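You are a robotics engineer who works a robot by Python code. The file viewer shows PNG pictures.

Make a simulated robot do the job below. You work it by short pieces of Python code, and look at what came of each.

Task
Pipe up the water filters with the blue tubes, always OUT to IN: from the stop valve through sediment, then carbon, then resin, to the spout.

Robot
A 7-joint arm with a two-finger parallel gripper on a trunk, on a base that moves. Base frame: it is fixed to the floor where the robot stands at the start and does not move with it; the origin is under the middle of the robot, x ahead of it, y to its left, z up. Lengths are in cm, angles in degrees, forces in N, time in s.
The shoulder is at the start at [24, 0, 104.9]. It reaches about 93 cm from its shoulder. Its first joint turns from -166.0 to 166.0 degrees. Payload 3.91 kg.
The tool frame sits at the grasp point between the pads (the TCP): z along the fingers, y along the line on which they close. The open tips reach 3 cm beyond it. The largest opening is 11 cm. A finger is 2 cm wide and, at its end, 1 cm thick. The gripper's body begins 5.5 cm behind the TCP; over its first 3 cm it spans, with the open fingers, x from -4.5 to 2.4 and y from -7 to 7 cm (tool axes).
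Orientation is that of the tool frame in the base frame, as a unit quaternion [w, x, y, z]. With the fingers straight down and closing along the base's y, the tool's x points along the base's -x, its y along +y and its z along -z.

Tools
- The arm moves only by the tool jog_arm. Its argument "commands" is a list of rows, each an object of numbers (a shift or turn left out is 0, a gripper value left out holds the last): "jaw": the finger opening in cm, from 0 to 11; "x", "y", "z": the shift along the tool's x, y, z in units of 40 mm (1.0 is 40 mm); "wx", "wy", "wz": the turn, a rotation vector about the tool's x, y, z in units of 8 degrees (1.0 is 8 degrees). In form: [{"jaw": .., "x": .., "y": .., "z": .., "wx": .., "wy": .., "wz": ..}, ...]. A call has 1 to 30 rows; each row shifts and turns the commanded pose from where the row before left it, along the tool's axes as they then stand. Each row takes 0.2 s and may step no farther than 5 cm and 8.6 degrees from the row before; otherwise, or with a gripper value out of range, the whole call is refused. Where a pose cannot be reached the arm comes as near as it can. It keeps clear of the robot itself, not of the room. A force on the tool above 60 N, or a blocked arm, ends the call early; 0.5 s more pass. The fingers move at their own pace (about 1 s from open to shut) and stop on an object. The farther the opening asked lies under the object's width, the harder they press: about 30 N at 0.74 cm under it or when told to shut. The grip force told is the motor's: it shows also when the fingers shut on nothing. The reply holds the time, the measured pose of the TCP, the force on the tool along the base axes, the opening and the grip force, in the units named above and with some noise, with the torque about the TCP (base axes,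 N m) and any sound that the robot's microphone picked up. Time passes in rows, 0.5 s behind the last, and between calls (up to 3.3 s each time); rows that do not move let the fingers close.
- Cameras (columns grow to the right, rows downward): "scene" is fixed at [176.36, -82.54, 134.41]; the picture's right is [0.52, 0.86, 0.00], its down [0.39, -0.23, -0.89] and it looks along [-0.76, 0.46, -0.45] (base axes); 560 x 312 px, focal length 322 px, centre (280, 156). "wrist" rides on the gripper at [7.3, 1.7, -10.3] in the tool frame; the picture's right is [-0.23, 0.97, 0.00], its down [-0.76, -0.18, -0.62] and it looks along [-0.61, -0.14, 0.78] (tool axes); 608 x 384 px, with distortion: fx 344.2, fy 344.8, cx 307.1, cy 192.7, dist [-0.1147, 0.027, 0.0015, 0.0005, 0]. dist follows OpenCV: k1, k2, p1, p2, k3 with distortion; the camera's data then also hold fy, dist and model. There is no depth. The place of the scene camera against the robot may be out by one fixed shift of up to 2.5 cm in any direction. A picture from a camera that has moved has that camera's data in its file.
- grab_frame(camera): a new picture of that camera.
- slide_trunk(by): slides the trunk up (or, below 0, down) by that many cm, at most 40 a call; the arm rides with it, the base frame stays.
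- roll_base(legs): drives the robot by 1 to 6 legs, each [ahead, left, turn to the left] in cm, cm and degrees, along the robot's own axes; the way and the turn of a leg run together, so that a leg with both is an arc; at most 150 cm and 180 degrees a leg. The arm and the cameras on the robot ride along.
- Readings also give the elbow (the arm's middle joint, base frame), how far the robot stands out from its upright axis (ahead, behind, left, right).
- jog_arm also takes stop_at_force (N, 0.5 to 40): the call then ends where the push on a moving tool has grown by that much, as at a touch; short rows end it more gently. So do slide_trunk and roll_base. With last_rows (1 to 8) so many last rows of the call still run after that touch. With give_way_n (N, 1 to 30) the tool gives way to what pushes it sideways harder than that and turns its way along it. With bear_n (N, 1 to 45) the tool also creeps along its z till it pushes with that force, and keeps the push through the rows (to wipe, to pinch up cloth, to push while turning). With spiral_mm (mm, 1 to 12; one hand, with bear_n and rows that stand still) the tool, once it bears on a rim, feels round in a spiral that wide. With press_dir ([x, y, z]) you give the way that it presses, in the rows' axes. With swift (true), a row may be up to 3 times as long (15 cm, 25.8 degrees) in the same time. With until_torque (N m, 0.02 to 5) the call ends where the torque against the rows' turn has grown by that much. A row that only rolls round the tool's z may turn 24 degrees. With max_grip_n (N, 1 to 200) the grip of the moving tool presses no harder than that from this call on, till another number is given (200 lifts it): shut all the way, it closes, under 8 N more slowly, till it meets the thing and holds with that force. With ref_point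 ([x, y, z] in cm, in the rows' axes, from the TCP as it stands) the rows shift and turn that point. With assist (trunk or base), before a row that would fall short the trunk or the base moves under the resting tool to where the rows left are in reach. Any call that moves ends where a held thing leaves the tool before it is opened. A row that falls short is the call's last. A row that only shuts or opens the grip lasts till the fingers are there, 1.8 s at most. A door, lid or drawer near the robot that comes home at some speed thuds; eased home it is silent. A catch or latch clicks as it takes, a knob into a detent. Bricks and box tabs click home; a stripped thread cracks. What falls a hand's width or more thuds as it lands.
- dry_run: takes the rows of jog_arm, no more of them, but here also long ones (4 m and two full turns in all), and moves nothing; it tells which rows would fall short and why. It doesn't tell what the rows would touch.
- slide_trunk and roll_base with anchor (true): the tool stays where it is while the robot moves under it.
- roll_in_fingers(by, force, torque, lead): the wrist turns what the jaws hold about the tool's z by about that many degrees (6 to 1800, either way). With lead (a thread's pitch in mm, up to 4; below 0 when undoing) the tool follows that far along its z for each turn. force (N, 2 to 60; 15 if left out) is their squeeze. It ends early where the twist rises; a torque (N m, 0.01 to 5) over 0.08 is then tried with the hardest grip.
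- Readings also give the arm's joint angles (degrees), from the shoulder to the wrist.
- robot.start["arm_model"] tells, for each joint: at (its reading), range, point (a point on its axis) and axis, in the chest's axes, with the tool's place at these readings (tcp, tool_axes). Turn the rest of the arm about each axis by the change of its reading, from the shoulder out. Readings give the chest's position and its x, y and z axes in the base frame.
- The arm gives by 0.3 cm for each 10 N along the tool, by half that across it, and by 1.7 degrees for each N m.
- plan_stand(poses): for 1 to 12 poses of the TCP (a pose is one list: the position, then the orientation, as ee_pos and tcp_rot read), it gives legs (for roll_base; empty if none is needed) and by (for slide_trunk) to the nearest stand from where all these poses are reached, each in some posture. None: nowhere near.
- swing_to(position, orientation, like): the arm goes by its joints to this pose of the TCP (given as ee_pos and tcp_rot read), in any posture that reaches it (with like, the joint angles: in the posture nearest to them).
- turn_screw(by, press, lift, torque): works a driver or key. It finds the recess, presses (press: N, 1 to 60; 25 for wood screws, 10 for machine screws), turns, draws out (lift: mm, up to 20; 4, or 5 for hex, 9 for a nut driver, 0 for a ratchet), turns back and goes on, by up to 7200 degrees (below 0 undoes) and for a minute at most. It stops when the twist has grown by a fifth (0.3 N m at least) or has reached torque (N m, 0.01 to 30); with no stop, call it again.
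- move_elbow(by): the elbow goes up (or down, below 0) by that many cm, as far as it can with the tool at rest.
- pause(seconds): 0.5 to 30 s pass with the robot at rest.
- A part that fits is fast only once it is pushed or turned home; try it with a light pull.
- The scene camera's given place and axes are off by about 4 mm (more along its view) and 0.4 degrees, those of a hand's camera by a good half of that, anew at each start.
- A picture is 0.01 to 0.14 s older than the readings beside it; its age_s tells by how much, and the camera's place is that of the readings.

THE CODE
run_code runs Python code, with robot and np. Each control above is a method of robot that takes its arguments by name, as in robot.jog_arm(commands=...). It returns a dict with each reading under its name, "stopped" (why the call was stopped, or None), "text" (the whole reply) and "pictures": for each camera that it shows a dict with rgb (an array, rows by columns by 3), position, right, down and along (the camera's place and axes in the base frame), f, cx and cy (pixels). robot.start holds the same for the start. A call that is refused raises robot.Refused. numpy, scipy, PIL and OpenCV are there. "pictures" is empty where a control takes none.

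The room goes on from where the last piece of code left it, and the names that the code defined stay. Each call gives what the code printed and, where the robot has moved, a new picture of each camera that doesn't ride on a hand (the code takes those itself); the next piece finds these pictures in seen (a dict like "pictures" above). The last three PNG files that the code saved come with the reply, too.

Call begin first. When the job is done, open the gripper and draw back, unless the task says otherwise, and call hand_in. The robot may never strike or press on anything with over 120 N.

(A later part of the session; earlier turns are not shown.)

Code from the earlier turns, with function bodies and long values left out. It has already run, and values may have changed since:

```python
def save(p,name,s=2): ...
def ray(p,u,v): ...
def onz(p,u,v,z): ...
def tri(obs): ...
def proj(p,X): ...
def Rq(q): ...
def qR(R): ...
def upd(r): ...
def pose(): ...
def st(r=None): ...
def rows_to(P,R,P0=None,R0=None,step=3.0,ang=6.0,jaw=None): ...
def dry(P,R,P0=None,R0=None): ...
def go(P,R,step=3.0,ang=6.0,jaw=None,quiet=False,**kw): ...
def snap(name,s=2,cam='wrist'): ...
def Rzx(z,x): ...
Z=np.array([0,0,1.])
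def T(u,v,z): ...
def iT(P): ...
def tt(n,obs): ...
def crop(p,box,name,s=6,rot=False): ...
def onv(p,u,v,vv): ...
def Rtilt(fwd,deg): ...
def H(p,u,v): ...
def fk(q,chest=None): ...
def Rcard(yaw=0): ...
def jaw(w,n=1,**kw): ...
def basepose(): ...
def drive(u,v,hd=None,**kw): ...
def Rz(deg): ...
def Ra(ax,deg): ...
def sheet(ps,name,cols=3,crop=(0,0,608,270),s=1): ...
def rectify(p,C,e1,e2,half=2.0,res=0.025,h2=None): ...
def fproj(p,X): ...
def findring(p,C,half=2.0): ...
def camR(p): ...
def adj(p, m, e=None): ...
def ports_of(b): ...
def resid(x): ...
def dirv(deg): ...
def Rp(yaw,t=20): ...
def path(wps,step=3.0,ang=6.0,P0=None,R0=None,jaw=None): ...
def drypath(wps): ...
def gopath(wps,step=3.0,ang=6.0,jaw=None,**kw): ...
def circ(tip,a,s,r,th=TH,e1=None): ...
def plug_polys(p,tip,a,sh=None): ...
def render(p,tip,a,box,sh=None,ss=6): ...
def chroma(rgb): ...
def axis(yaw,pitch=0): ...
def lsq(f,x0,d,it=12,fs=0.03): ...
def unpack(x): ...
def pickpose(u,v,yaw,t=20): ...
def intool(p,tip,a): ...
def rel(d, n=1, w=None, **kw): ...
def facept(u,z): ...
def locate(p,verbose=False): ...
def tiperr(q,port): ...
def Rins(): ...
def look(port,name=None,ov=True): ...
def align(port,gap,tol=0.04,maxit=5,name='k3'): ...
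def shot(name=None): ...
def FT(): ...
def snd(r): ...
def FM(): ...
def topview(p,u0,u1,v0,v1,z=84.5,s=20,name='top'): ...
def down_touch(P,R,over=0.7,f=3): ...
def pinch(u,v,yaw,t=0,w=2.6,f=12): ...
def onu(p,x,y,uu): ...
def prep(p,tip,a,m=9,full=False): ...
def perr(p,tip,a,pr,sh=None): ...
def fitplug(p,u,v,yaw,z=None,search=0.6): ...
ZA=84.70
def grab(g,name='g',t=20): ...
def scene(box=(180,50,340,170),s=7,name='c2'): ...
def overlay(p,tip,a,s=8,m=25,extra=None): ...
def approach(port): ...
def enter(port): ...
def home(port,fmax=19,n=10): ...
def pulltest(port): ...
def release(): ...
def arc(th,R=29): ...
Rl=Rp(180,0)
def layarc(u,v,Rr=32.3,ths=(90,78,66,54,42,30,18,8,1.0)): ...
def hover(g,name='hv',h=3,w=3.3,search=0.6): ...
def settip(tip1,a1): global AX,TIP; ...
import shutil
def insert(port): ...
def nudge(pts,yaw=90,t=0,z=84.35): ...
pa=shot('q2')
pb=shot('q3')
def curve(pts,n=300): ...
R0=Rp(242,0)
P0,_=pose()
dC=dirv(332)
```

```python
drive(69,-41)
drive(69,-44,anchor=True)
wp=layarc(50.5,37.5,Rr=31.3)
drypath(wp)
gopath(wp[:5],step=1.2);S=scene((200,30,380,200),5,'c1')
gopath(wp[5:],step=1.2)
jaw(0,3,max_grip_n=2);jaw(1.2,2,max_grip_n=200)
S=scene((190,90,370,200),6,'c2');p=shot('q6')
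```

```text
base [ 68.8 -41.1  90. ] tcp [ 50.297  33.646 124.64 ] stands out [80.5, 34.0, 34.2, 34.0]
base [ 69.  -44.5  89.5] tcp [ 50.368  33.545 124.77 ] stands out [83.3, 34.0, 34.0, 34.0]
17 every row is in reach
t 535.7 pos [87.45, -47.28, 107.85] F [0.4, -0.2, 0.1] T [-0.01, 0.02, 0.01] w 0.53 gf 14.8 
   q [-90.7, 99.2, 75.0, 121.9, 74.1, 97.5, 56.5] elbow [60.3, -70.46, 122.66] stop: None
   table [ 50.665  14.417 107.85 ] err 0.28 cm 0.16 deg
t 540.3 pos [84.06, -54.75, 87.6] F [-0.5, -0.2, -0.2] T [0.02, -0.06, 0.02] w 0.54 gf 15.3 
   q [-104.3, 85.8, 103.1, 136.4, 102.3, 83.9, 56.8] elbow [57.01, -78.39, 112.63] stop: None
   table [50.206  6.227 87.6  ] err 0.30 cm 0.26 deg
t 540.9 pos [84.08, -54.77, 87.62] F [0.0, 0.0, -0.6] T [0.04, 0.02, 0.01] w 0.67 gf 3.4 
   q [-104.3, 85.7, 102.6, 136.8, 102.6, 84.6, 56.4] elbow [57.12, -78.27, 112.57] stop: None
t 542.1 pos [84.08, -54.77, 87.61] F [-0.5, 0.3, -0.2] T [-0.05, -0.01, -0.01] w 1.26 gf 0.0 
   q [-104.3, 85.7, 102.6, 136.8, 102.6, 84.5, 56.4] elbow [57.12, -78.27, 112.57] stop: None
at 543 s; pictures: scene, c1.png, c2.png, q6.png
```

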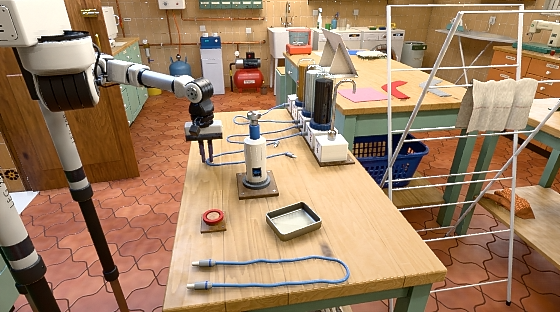

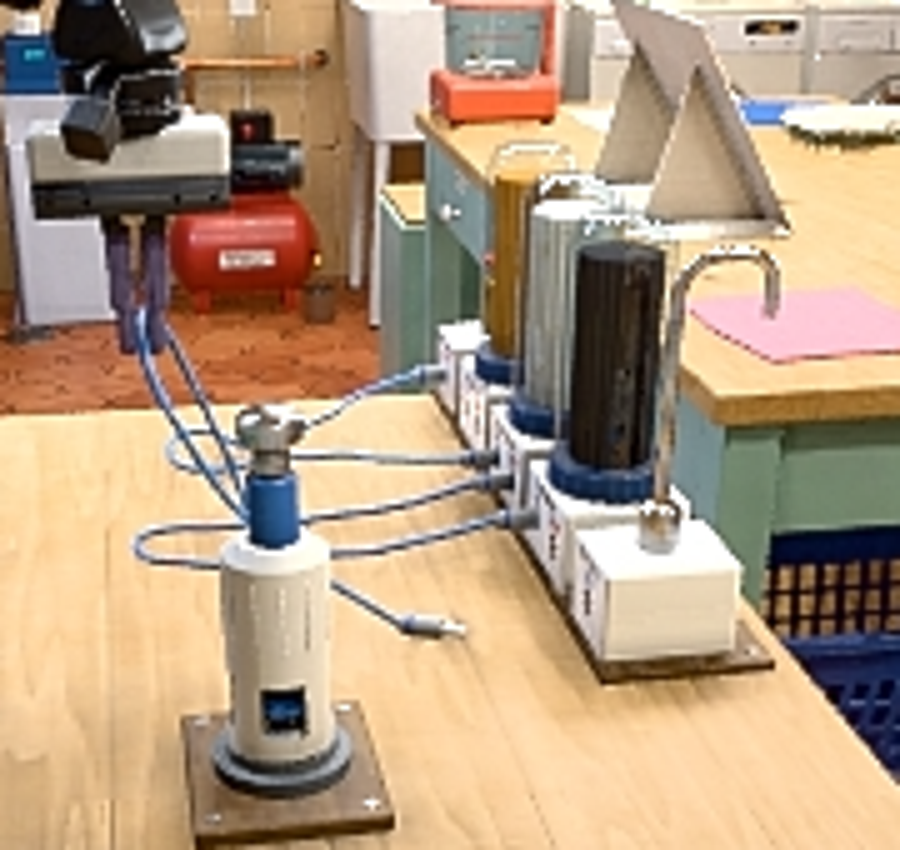

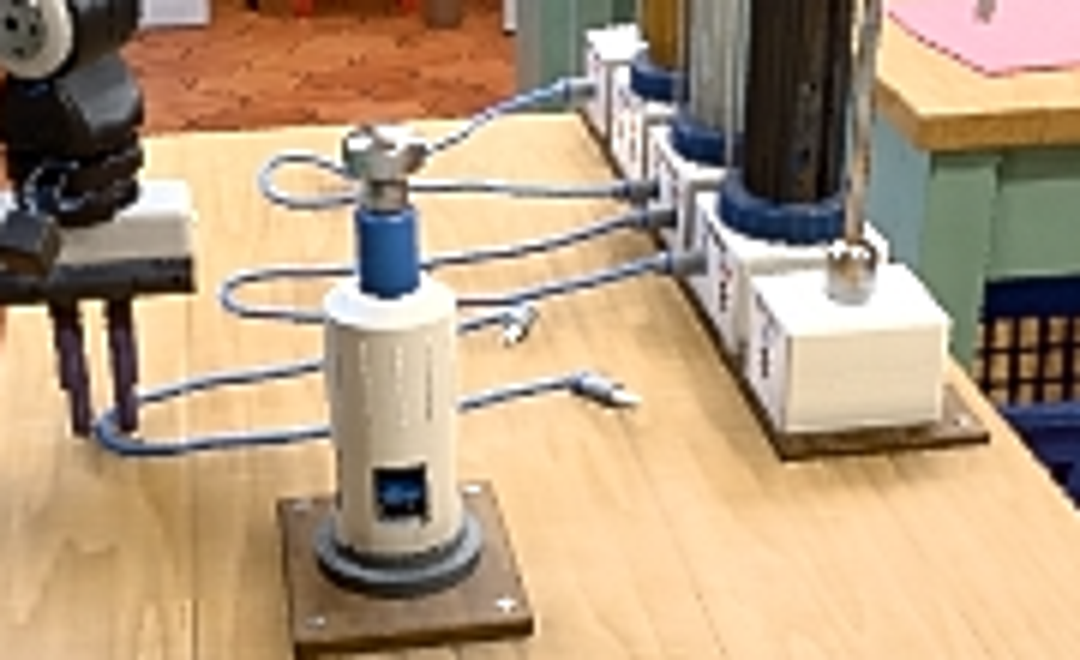

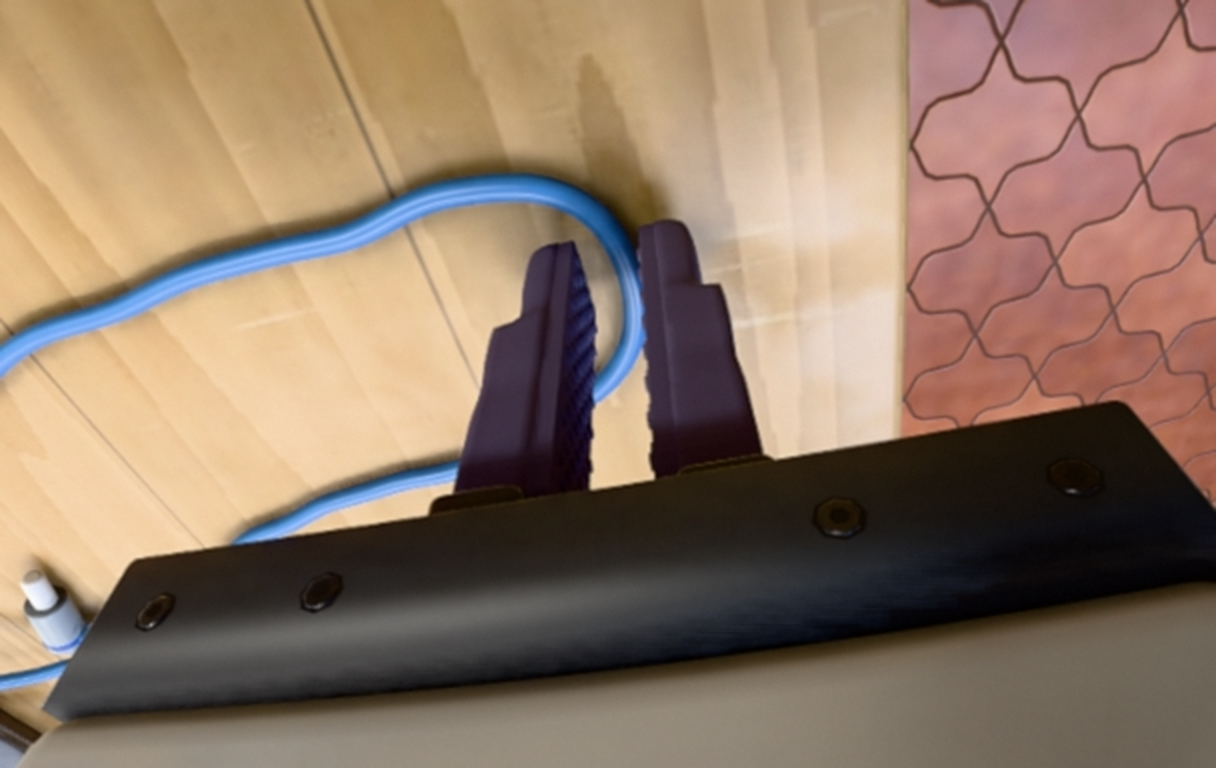

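```python
wp=[(T(50.3,6.2,87.2),Rl),(T(51.5,2.0,87.2),Rl)]
drypath(wp)
gopath(wp,step=0.5,stop_at_force=5);jaw(2.4)
P,R=pose();gopath([(P+6*Z,R),(T(48,12,100),Rp(135,0)),(T(47,22,100),Rp(95,5))],ang=8,jaw=None);jaw(8);p=shot('q7');topview(p,35,62,20,44,ZA,32);
```

```text
2 every row is in reach
t 545.0 pos [83.75, -59.2, 87.2] F [-0.2, -0.5, 0.6] T [-0.01, -0.02, 0.02] w 1.26 gf 0.0 
   q [-110.3, 86.7, 105.7, 143.1, 104.3, 83.6, 55.8] elbow [56.66, -82.33, 112.8] stop: None
   table [51.526  1.966 87.2  ] err 0.04 cm 0.36 deg
t 545.8 pos [83.75, -59.19, 87.2] F [-0.2, 0.3, 0.7] T [0.0, -0.01, 0.0] w 2.47 gf 0.1 
   q [-110.2, 86.7, 105.7, 143.1, 104.3, 83.6, 55.8] elbow [56.66, -82.33, 112.8] stop: None
t 549.0 pos [86.71, -38.91, 100.18] F [1.1, 0.0, 0.7] T [-0.01, 0.01, -0.02] w 2.47 gf 0.1 
   q [-84.8, 92.6, 84.5, 111.7, 87.9, 89.7, 147.8] elbow [61.62, -67.1, 117.48] stop: None
   table [ 46.948  21.953 100.18 ] err 0.19 cm 0.51 deg
t 550.2 pos [86.7, -38.91, 100.07] F [0.6, -1.1, -0.3] T [0.0, 0.02, 0.0] w 8.02 gf 0.0 
   q [-84.8, 92.8, 84.6, 111.9, 88.2, 89.7, 147.3] elbow [61.94, -66.95, 117.77] stop: None
at 551 s; pictures: scene, q7.png, top.png
```

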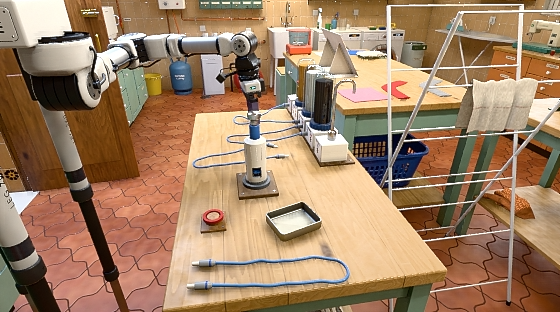

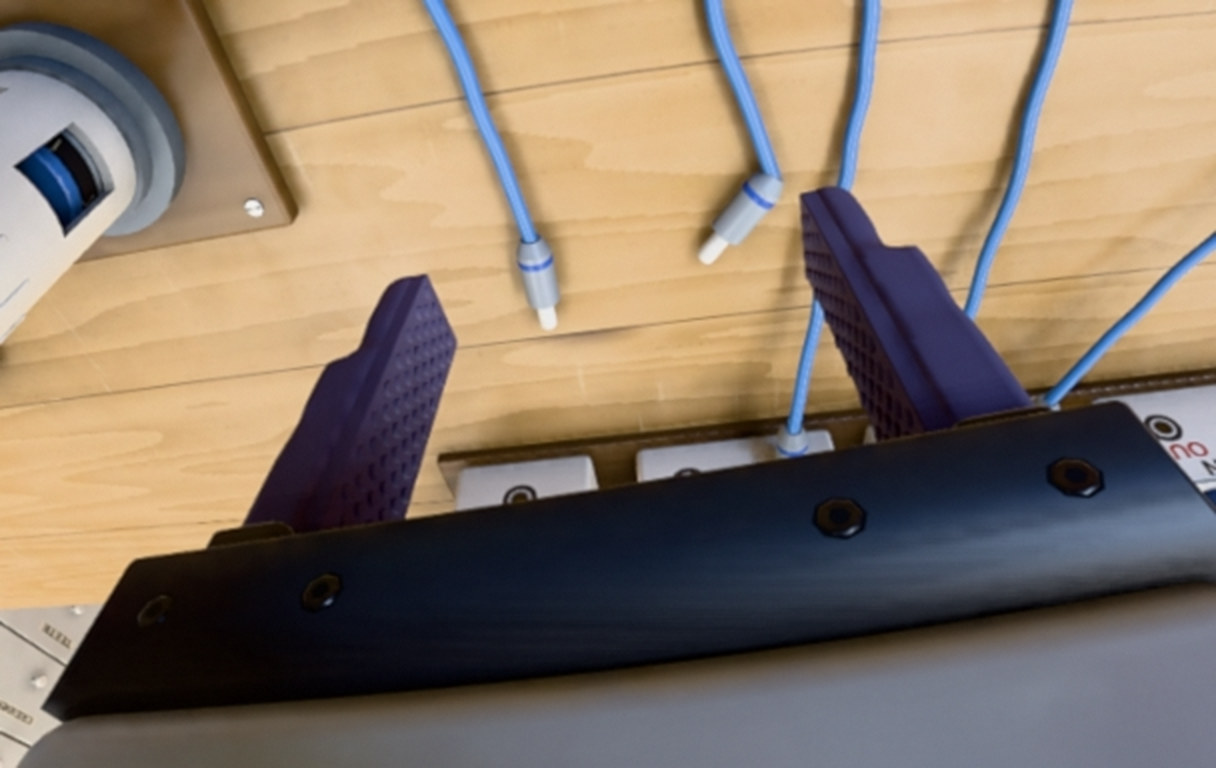

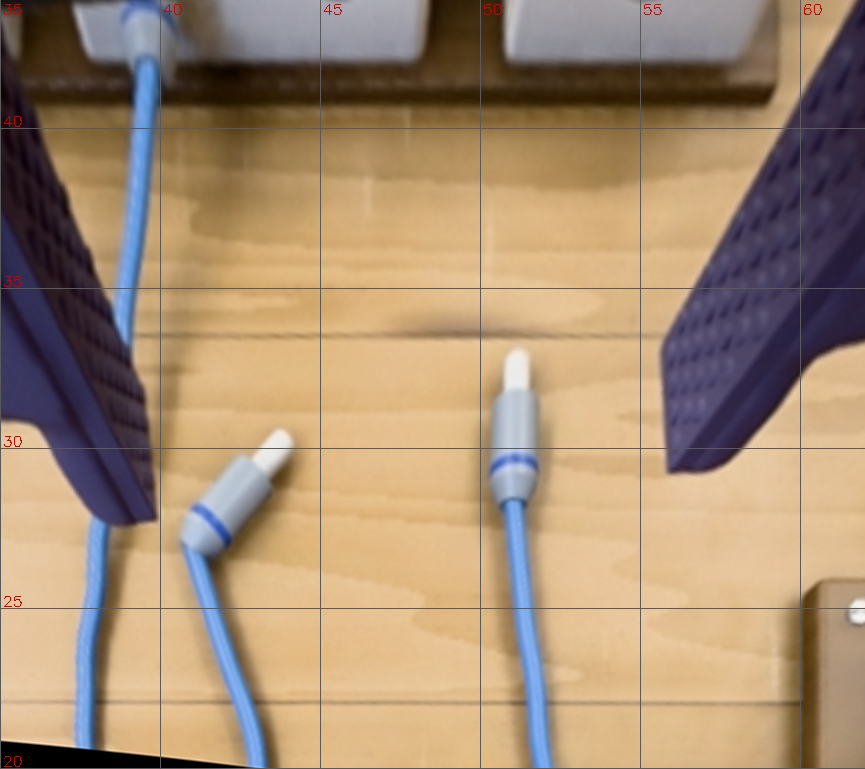

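```python
drive(33,-42,anchor=True)
g=hover((43.9,30.3,50),w=2.9)
```

```text
base [ 33.7 -41.6  90.1] tcp [ 47.492  21.907 100.09 ] stands out [67.9, 34.0, 34.0, 34.0]
t 560.4 pos [83.52, -31.97, 90.14] F [-0.5, -0.6, 0.4] T [0.01, 0.05, -0.02] w 2.9 gf 0.0 
   q [-56.8, 88.4, 99.2, 123.3, 106.5, 65.7, 150.4] elbow [42.05, -39.97, 114.17] stop: None
   table [41.465 27.27  90.14 ] err 0.12 cm 0.47 deg
  plug [43.935 30.347 49.406  0.022]
at 561 s; pictures: scene, hv.png, hov.png
```

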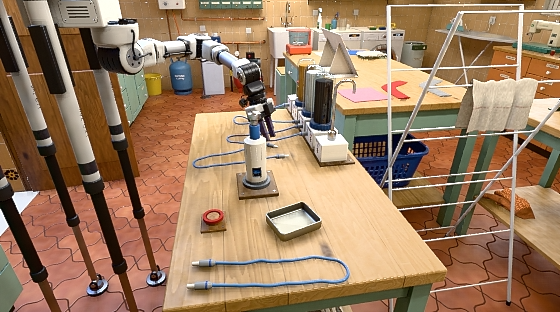

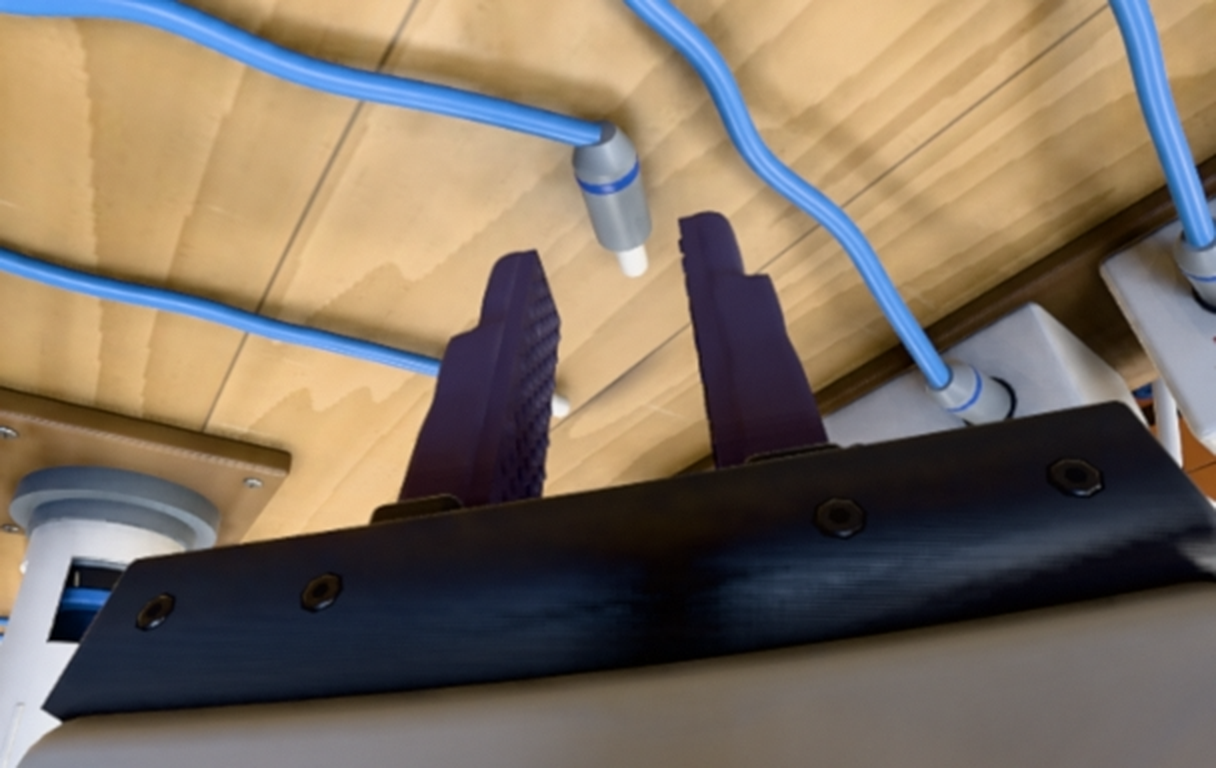

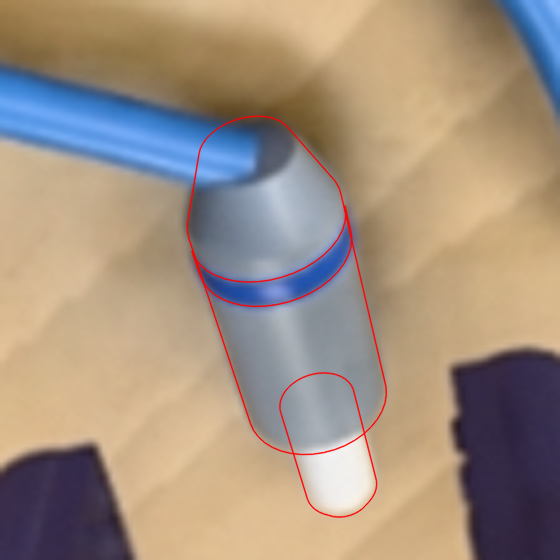

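```python
tip1,a1=grab(g,'p');settip(tip1,a1);shutil.copy('ov.png','ovg.png')
gopath([(T(44.5,30,92.5),Rp(85))],step=1.5)
q,e=approach('car_out')
```

```text
t 561.9 pos [83.49, -31.67, 87.76] F [0.3, -0.2, 1.0] T [0.01, 0.0, 0.0] w 2.9 gf 0.0 
   q [-56.9, 85.9, 101.6, 121.9, 108.6, 64.5, 151.7] elbow [41.79, -40.02, 112.31] stop: None
   table [41.328 27.539 87.76 ] err 0.21 cm 0.40 deg
  touch [41.204 27.416 87.13 ] [-0.285 -0.647 -0.7  ]
  before closing [-2.868 -0.07   3.629] [-0.941  0.002  0.338] err 0.02907237834897787 z 87.1435006435928
t 565.8 pos [83.34, -31.74, 87.13] F [-0.5, 0.3, -0.9] T [0.01, -0.01, 0.0] w 1.93 gf 0.0 
   q [-57.0, 85.6, 102.4, 121.8, 109.4, 64.0, 151.7] elbow [41.97, -40.34, 112.09] stop: None
t 566.8 pos [83.34, -31.74, 87.13] F [0.9, -0.3, 0.0] T [0.01, 0.0, 0.0] w 1.28 gf 29.5 
   q [-57.0, 85.6, 102.4, 121.8, 109.4, 64.0, 151.7] elbow [41.97, -40.34, 112.09] stop: None
  closed [-2.868  0.063  3.627] [-0.94   0.037  0.338] err 0.059976813131485326
t 569.5 pos [83.34, -31.69, 91.09] F [0.5, -0.1, 0.0] T [0.02, 0.01, -0.02] w 1.26 gf 30.3 
   q [-57.3, 88.9, 97.9, 123.0, 104.2, 66.1, 151.9] elbow [41.46, -39.94, 114.39] stop: None
TIP [-3.012 -0.085  3.827] [-0.941  0.     0.338]
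t 571.1 pos [87.33, -30.55, 92.68] F [0.8, -0.1, 0.0] T [-0.02, 0.0, -0.04] w 1.26 gf 29.6 
   q [-45.8, 89.7, 95.7, 119.7, 112.2, 78.5, 108.4] elbow [47.99, -37.24, 115.29] stop: None
   table [44.503 29.972 92.68 ] err 0.18 cm 0.33 deg
t 572.7 pos [90.56, -25.17, 89.92] F [-0.6, -0.5, 0.9] T [-0.06, -0.02, 0.0] w 1.26 gf 29.1 
   q [-39.1, 86.6, 97.1, 105.8, 113.8, 76.6, 109.5] elbow [52.06, -36.09, 113.14] stop: None
   table [45.569 36.156 89.92 ] err 0.16 cm 0.31 deg
  locate: n 4 shift [-0.101  0.062  0.018  0.024  0.114 -0.016] rms px 0.07
  tip-port (u,v,z) [ 0.021 -1.633 -0.093] angles [-0.039  0.022] F [-0.6, 0.6, -1.0]
  locate: n 3 shift [ 0.018 -0.145  0.099  0.016  0.039 -0.023] rms px 0.03
  tip-port (u,v,z) [-0.004 -0.47   0.004] angles [-0.136  0.038] F [0.2, 0.1, 0.0]
at 575 s; pictures: scene, ovg.png, al.png, ov.png
```

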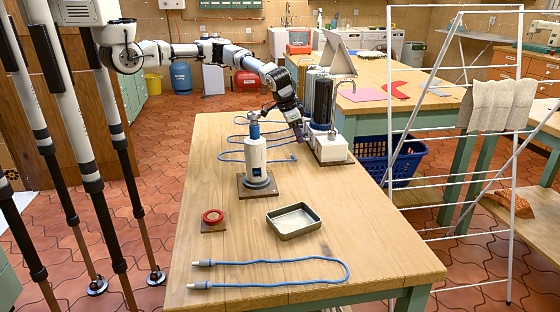

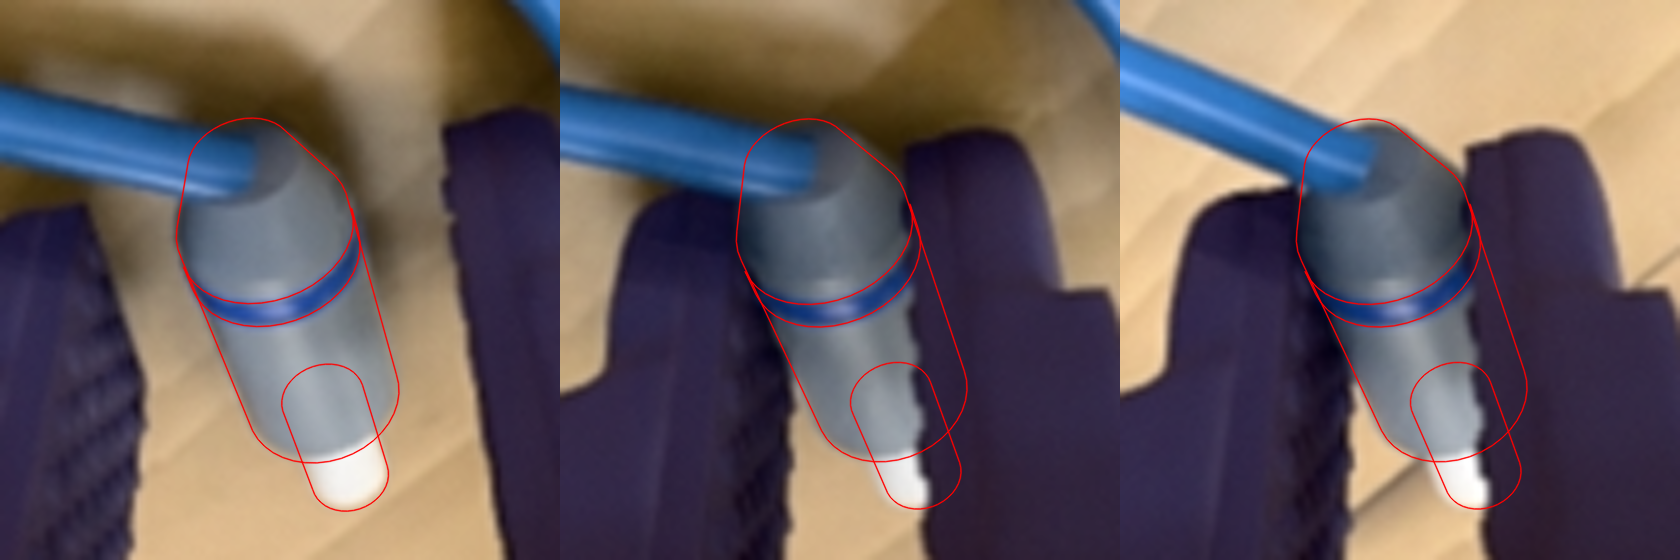

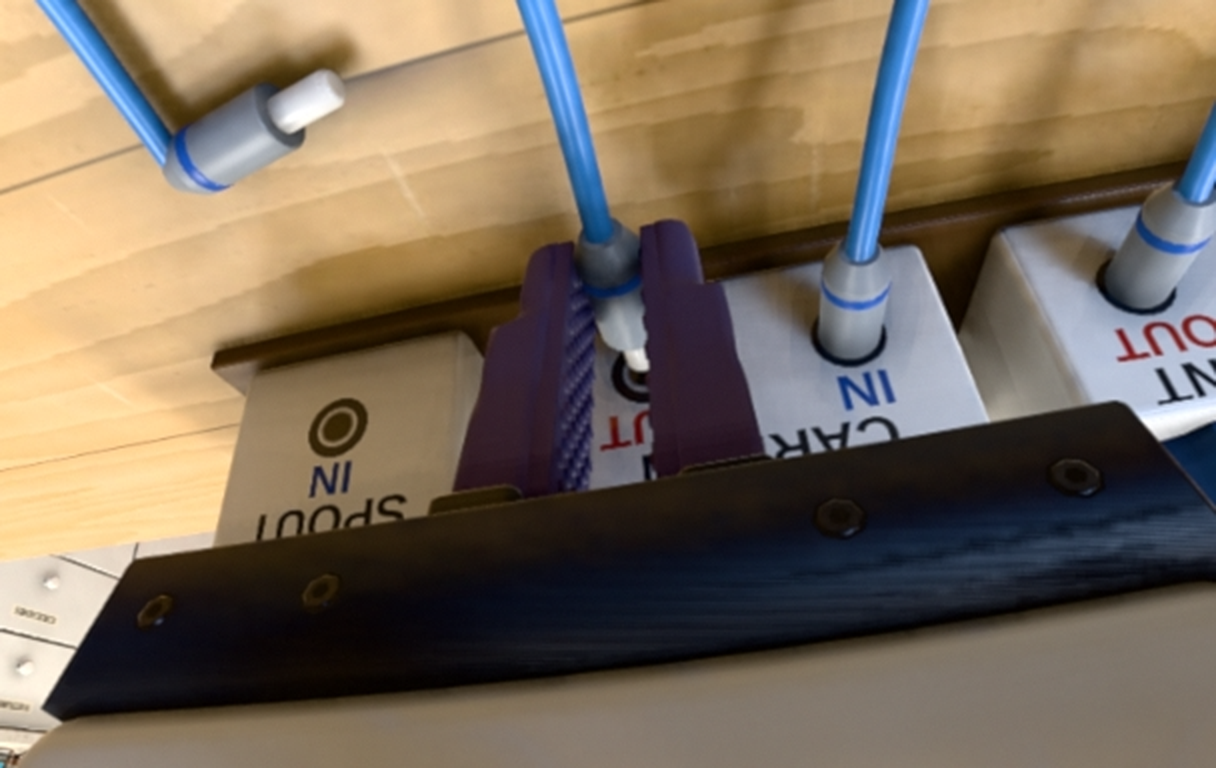

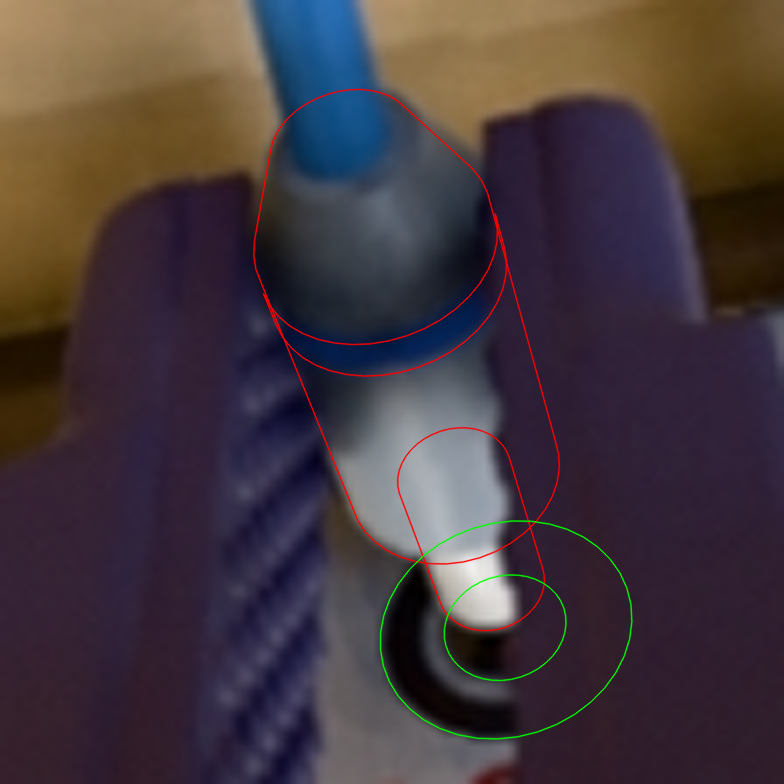

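```python
ok=insert('car_out')
if ok:
    release();gopath([(T(50,28,98),Rp(90,8))],jaw=8);p=shot('r1');topview(p,40,64,24,44,ZA,35)
```

```text
stop: False [-0.411 -1.983  1.7  ]
  locate: n 6 shift [-0.082 -0.092  0.025  0.029  0.027  0.011] rms px 0.10
  tip-port (u,v,z) [0.008 0.646 0.028] angles [-0.033 -0.05 ] F [-2.2, -2.4, 1.0]
0 [-0.31  -4.732 -0.4  ] [0.007 0.831 0.046] [] None
1 [-0.633 -7.217  0.2  ] [0.006 0.95  0.04 ] [] None
2 [ -0.086 -10.009   0.1  ] [0.007 1.047 0.037] [] None
3 [-1.245 -8.957 -0.8  ] [0.007 1.365 0.032] ['heard: snap'] None
4 [ -1.062 -12.747   0.6  ] [0.007 1.5   0.035] [] None
5 [ -3.305 -19.409   2.6  ] [0.008 1.505 0.033] [] None
snap heard
  unloaded [ 0.342  0.776 -0.8  ]
  pull [2.376 5.212 0.1  ] [0.002 1.497 0.047]
  relaxed [-0.047 -0.984  0.8  ]
  locate: n 6 shift [-0.04  -0.012  0.06   0.024  0.03   0.005] rms px 0.09
  tip-port (u,v,z) [0.002 1.502 0.042] angles [-0.046  0.109] F [0.7, 0.2, 0.0]
HELD
t 592.6 pos [91.71, -22.23, 90.06] F [-0.4, -0.3, 0.0] T [-0.01, 0.03, 0.01] w 2.76 gf 0.0 
   q [-36.6, 86.9, 96.7, 99.2, 112.3, 75.1, 113.4] elbow [53.89, -35.64, 113.43] stop: None
t 595.4 pos [89.06, -28.63, 104.17] F [-0.3, -0.3, 0.6] T [-0.01, -0.01, -0.02] w 2.76 gf 0.0 
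   q [-42.2, 97.1, 82.9, 113.2, 99.4, 87.1, 108.1] elbow [50.76, -36.82, 120.54] stop: None
   table [ 45.422  32.388 104.17 ] err 0.21 cm 0.00 deg
t 596.5 pos [91.77, -34.43, 97.95] F [0.2, 0.3, 0.5] T [-0.01, 0.03, 0.02] w 8.02 gf 0.1 
   q [-35.3, 93.0, 88.3, 112.1, 94.6, 88.9, 102.9] elbow [54.62, -35.29, 117.76] stop: None
   table [50.046 27.96  97.95 ] err 0.08 cm 0.30 deg
at 597 s; pictures: scene, ov.png, r1.png, top.png
```

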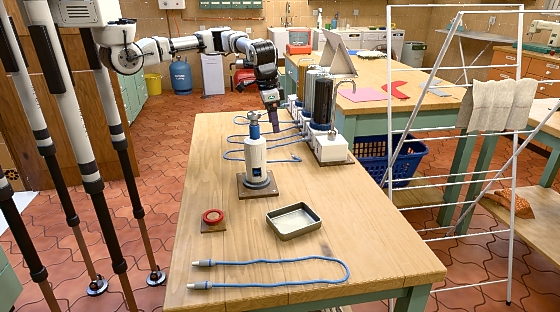

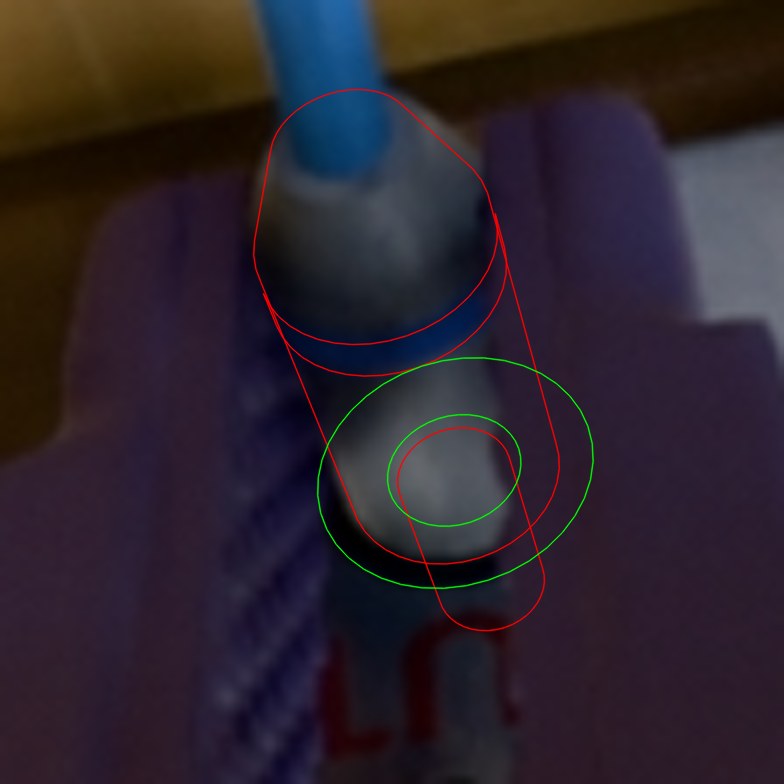

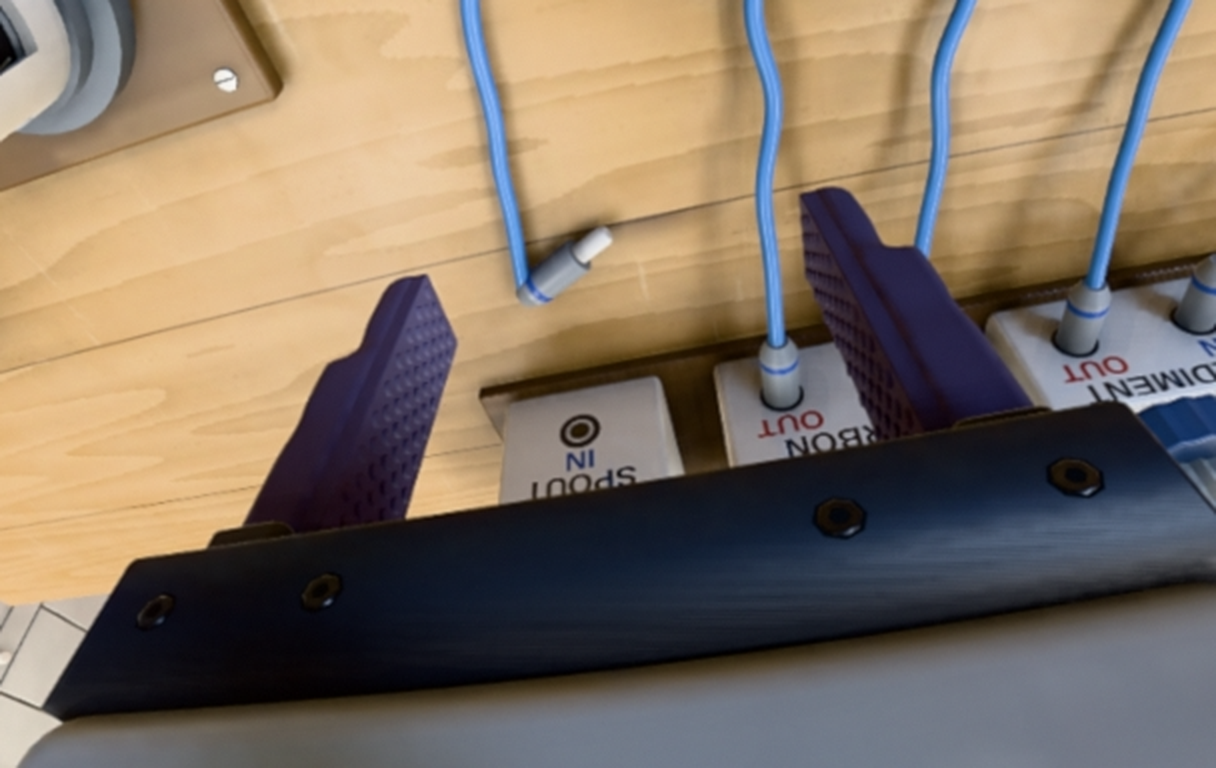

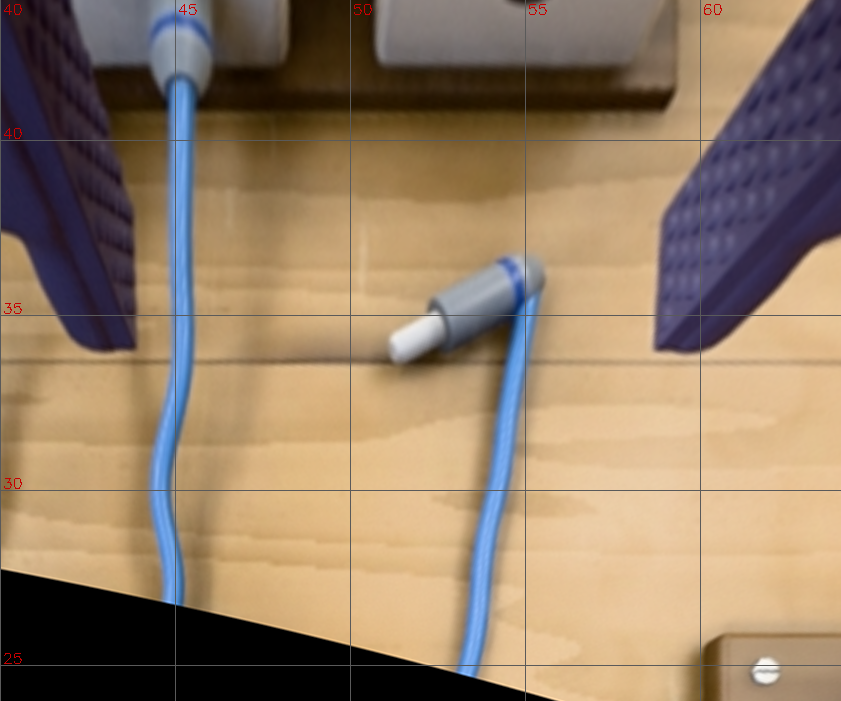

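```python
nudge([(51.2,31.3),(51.0,34),(50.8,35.6),(50.9,36.7)],t=10)
gopath([(T(53,34,94),Rp(135))],jaw=5);p=shot('r2');topview(p,42,64,26,44,ZA,35);
```

```text
t 598.3 pos [93.93, -32.26, 91.41] F [0.0, -0.5, -0.4] T [0.02, 0.0, 0.0] w 0.23 gf 0.1 
   q [-32.2, 89.6, 94.2, 107.0, 101.2, 83.5, 104.1] elbow [56.74, -35.46, 114.33] stop: None
   table [51.275 30.764 91.41 ] err 0.10 cm 0.28 deg
t 600.4 pos [93.8, -32.31, 87.49] F [0.2, 0.9, -0.1] T [-0.01, 0.02, -0.01] w 0.23 gf 0.1 
   q [-32.0, 87.1, 98.0, 106.2, 104.8, 80.5, 103.7] elbow [56.5, -35.28, 112.73] stop: None
   table [51.172 30.671 87.49 ] err 0.11 cm 0.28 deg
t 603.4 pos [95.44, -27.02, 87.39] F [0.2, 0.3, -0.2] T [-0.02, -0.01, -0.02] w 0.23 gf 0.0 
   q [-28.9, 87.1, 97.5, 94.9, 102.8, 78.9, 112.0] elbow [58.82, -35.39, 112.25] stop: None
   table [50.788 36.196 87.39 ] err 0.14 cm 0.11 deg
t 604.7 pos [95.4, -27.33, 91.7] F [0.8, 0.3, 1.7] T [0.0, 0.0, 0.03] w 0.23 gf 0.1 
   q [-29.5, 88.6, 93.9, 96.8, 101.5, 82.3, 111.7] elbow [58.09, -35.29, 114.1] stop: None
   table [50.863 35.892 91.7  ] err 0.25 cm 0.43 deg
t 606.7 pos [96.81, -29.98, 93.94] F [0.0, -0.7, -0.1] T [0.0, -0.01, -0.01] w 5.03 gf 0.0 
   q [-20.8, 91.7, 94.6, 97.1, 106.1, 96.1, 58.7] elbow [63.82, -35.41, 116.15] stop: None
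   table [53.136 33.931 93.94 ] err 0.16 cm 0.48 deg
at 607 s; pictures: scene, r2.png, top.png
```

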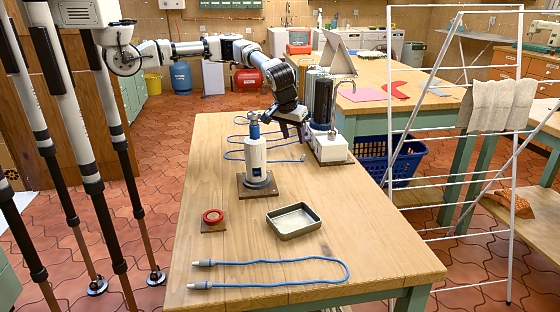

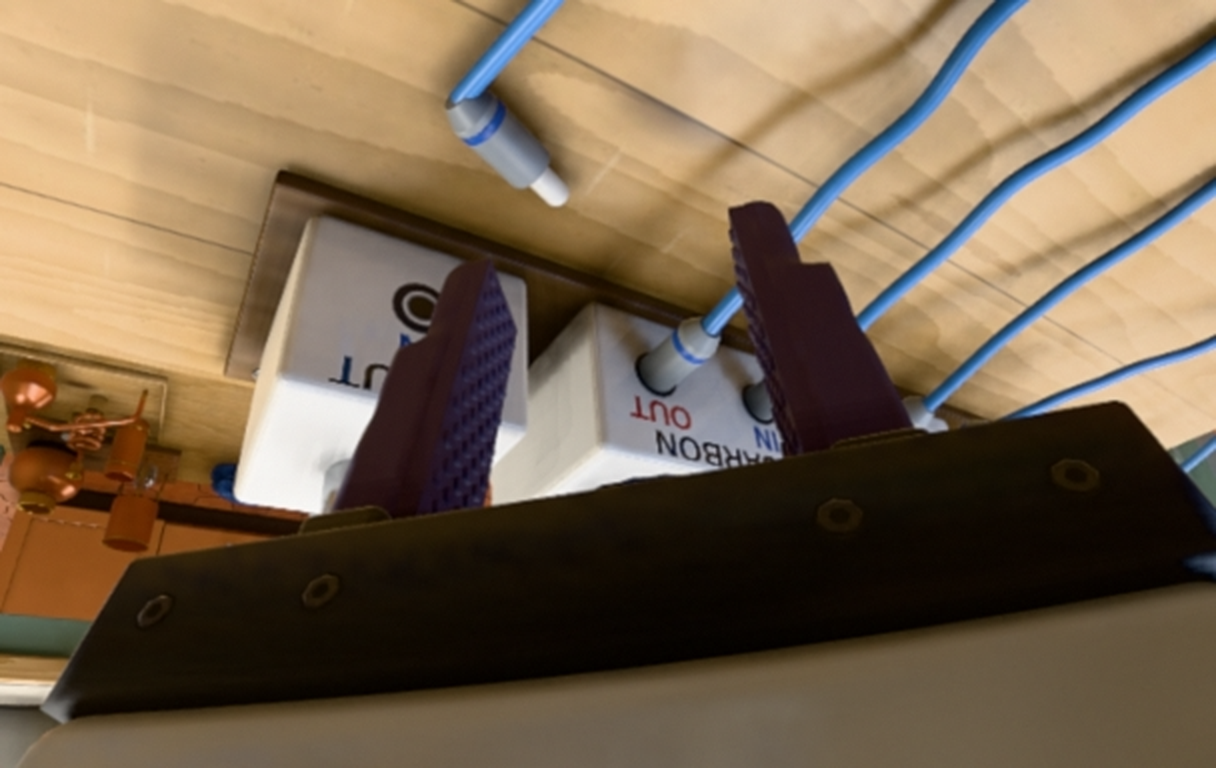

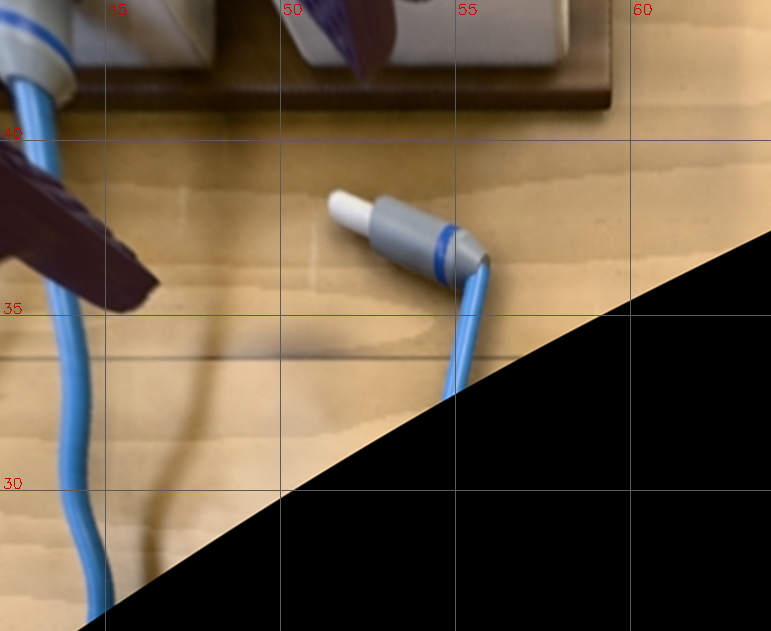

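```python
def down_touch(P,R,over=0.7,f=3):
    r=gopath([(P+over*Z,R)],step=0.6,stop_at_force=5)
    assert not r['stopped']
    r=rel(-(over+0.7)*Z,int((over+0.7)/0.1),stop_at_force=f)
    print('  touch' if r['stopped'] else '  NO touch',iT(pose()[0]),FT());return r
g=hover((51.5,38.25,155),w=2.8)
S=scene((230,60,370,200),7)
```

```text
t 608.5 pos [99.47, -28.16, 89.96] F [-0.1, 0.5, -0.4] T [-0.01, -0.02, 0.0] w 2.83 gf 0.1 
   q [-12.9, 87.8, 96.3, 82.3, 105.4, 97.8, 45.2] elbow [68.93, -36.19, 113.55] stop: None
   table [54.957 36.59  89.96 ] err 0.26 cm 0.39 deg
  plug [ 51.562  38.222 156.564   0.024]
at 609 s; pictures: scene, hv.png, hov.png, c2.png
```

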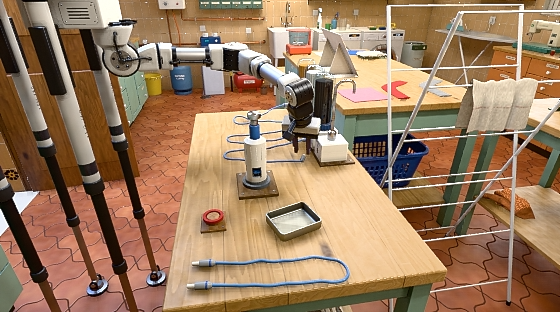

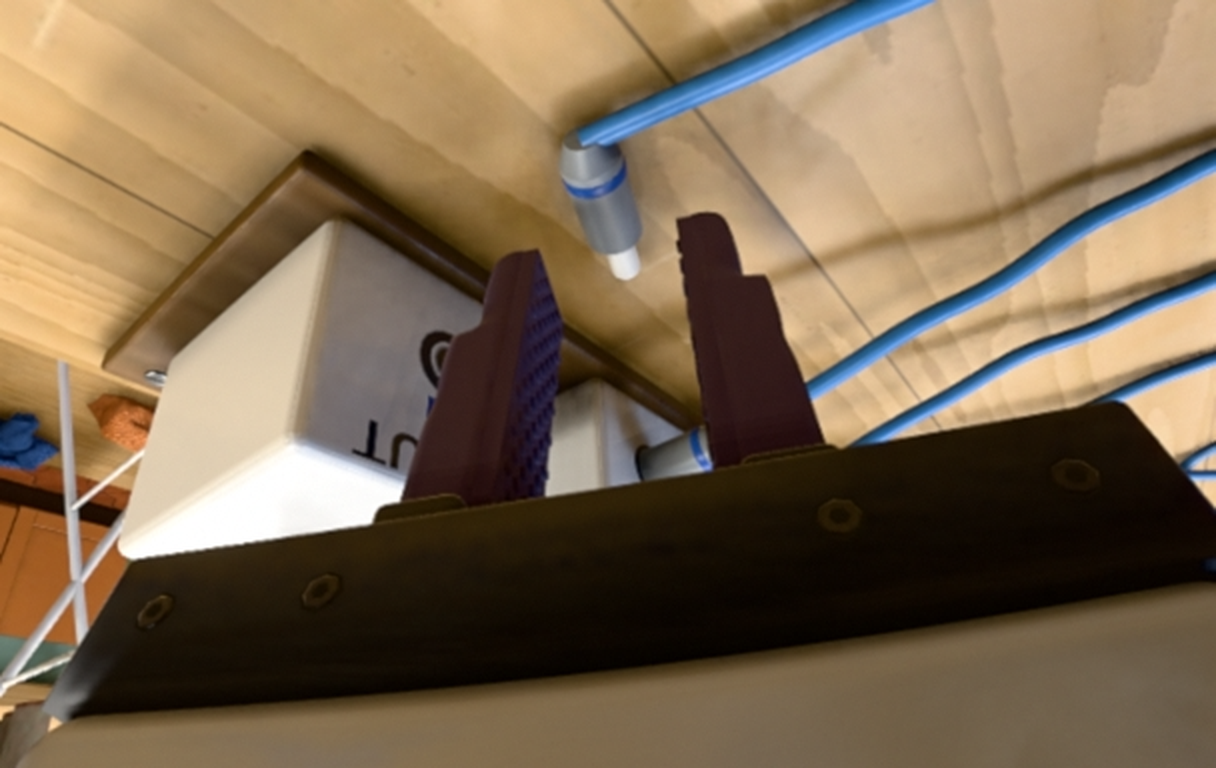

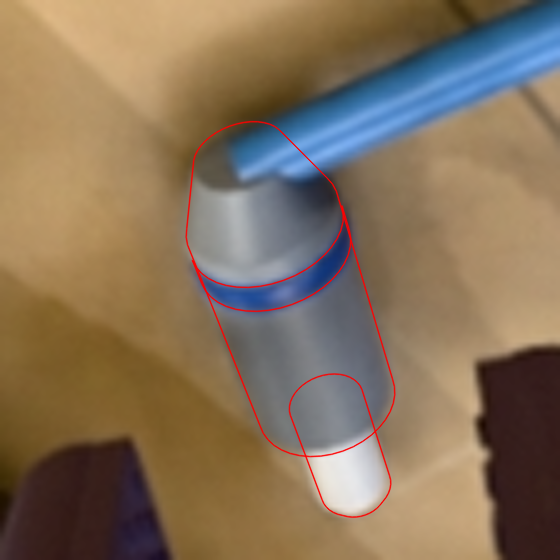

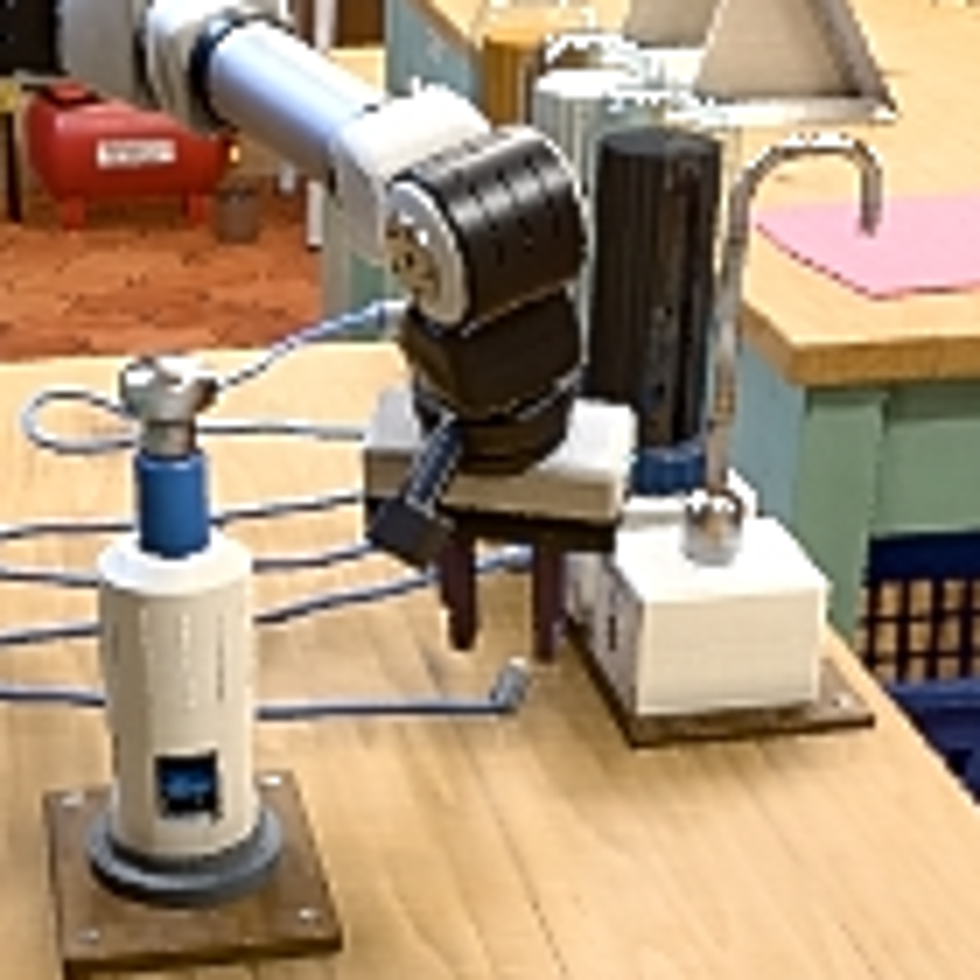

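```python
SG=2.95
tip1,a1=grab(g,'p');settip(tip1,a1);shutil.copy('ov.png','ovg.png')
wp=[(T(52,33,97),Rp(135)),(T(40,31,100),Rp(110)),(T(18,31,99),Rp(90))]
if drypath(wp): gopath(wp,step=1.5)
p=shot('r3');S=scene((190,60,350,190),7)
```

```text
t 610.3 pos [99.8, -28.04, 88.08] F [-0.1, 0.4, -0.2] T [0.02, 0.01, -0.03] w 2.83 gf 0.1 
   q [-12.1, 86.2, 97.5, 80.5, 106.3, 96.4, 44.1] elbow [69.08, -36.47, 112.3] stop: None
   table [55.222 36.821 88.08 ] err 0.32 cm 0.34 deg
  touch [55.119 36.642 87.27 ] [ 0.253 -0.653  0.9  ]
  before closing [-2.9   -0.013  3.652] [-0.94  -0.006  0.342] err 0.04064840114045149 z 87.13952349770989
t 614.3 pos [99.65, -28.17, 87.27] F [-0.1, -0.2, -0.3] T [0.02, 0.02, -0.03] w 1.93 gf 0.0 
   q [-11.9, 85.6, 98.1, 80.2, 106.7, 95.8, 44.0] elbow [69.41, -36.17, 111.86] stop: None
t 615.3 pos [99.65, -28.17, 87.27] F [0.6, 0.1, 0.1] T [0.0, 0.0, 0.0] w 1.27 gf 30.3 
   q [-11.9, 85.6, 98.1, 80.2, 106.7, 95.8, 44.0] elbow [69.34, -36.28, 112.03] stop: None
  closed [-2.916 -0.361  3.671] [-0.937 -0.07   0.341] err 0.05366673347387954
t 617.9 pos [99.71, -28.23, 91.31] F [0.8, -0.4, 0.6] T [-0.02, 0.01, 0.01] w 1.27 gf 30.4 
   q [-12.4, 88.8, 95.8, 81.5, 104.0, 98.6, 44.3] elbow [68.67, -36.24, 114.13] stop: None
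TIP [-3.06  -0.085  3.871] [-0.94   0.     0.342]
12 every row is in reach
t 624.1 pos [62.92, -19.76, 98.85] F [-0.5, -0.7, -0.2] T [0.0, 0.02, 0.0] w 1.27 gf 29.6 
   q [-78.0, 94.4, 88.5, 114.4, 97.7, 73.3, 141.6] elbow [31.84, -48.53, 118.22] stop: None
   table [17.843 31.204 98.85 ] err 0.30 cm 0.34 deg
at 625 s; pictures: scene, ovg.png, r3.png, c2.png
```

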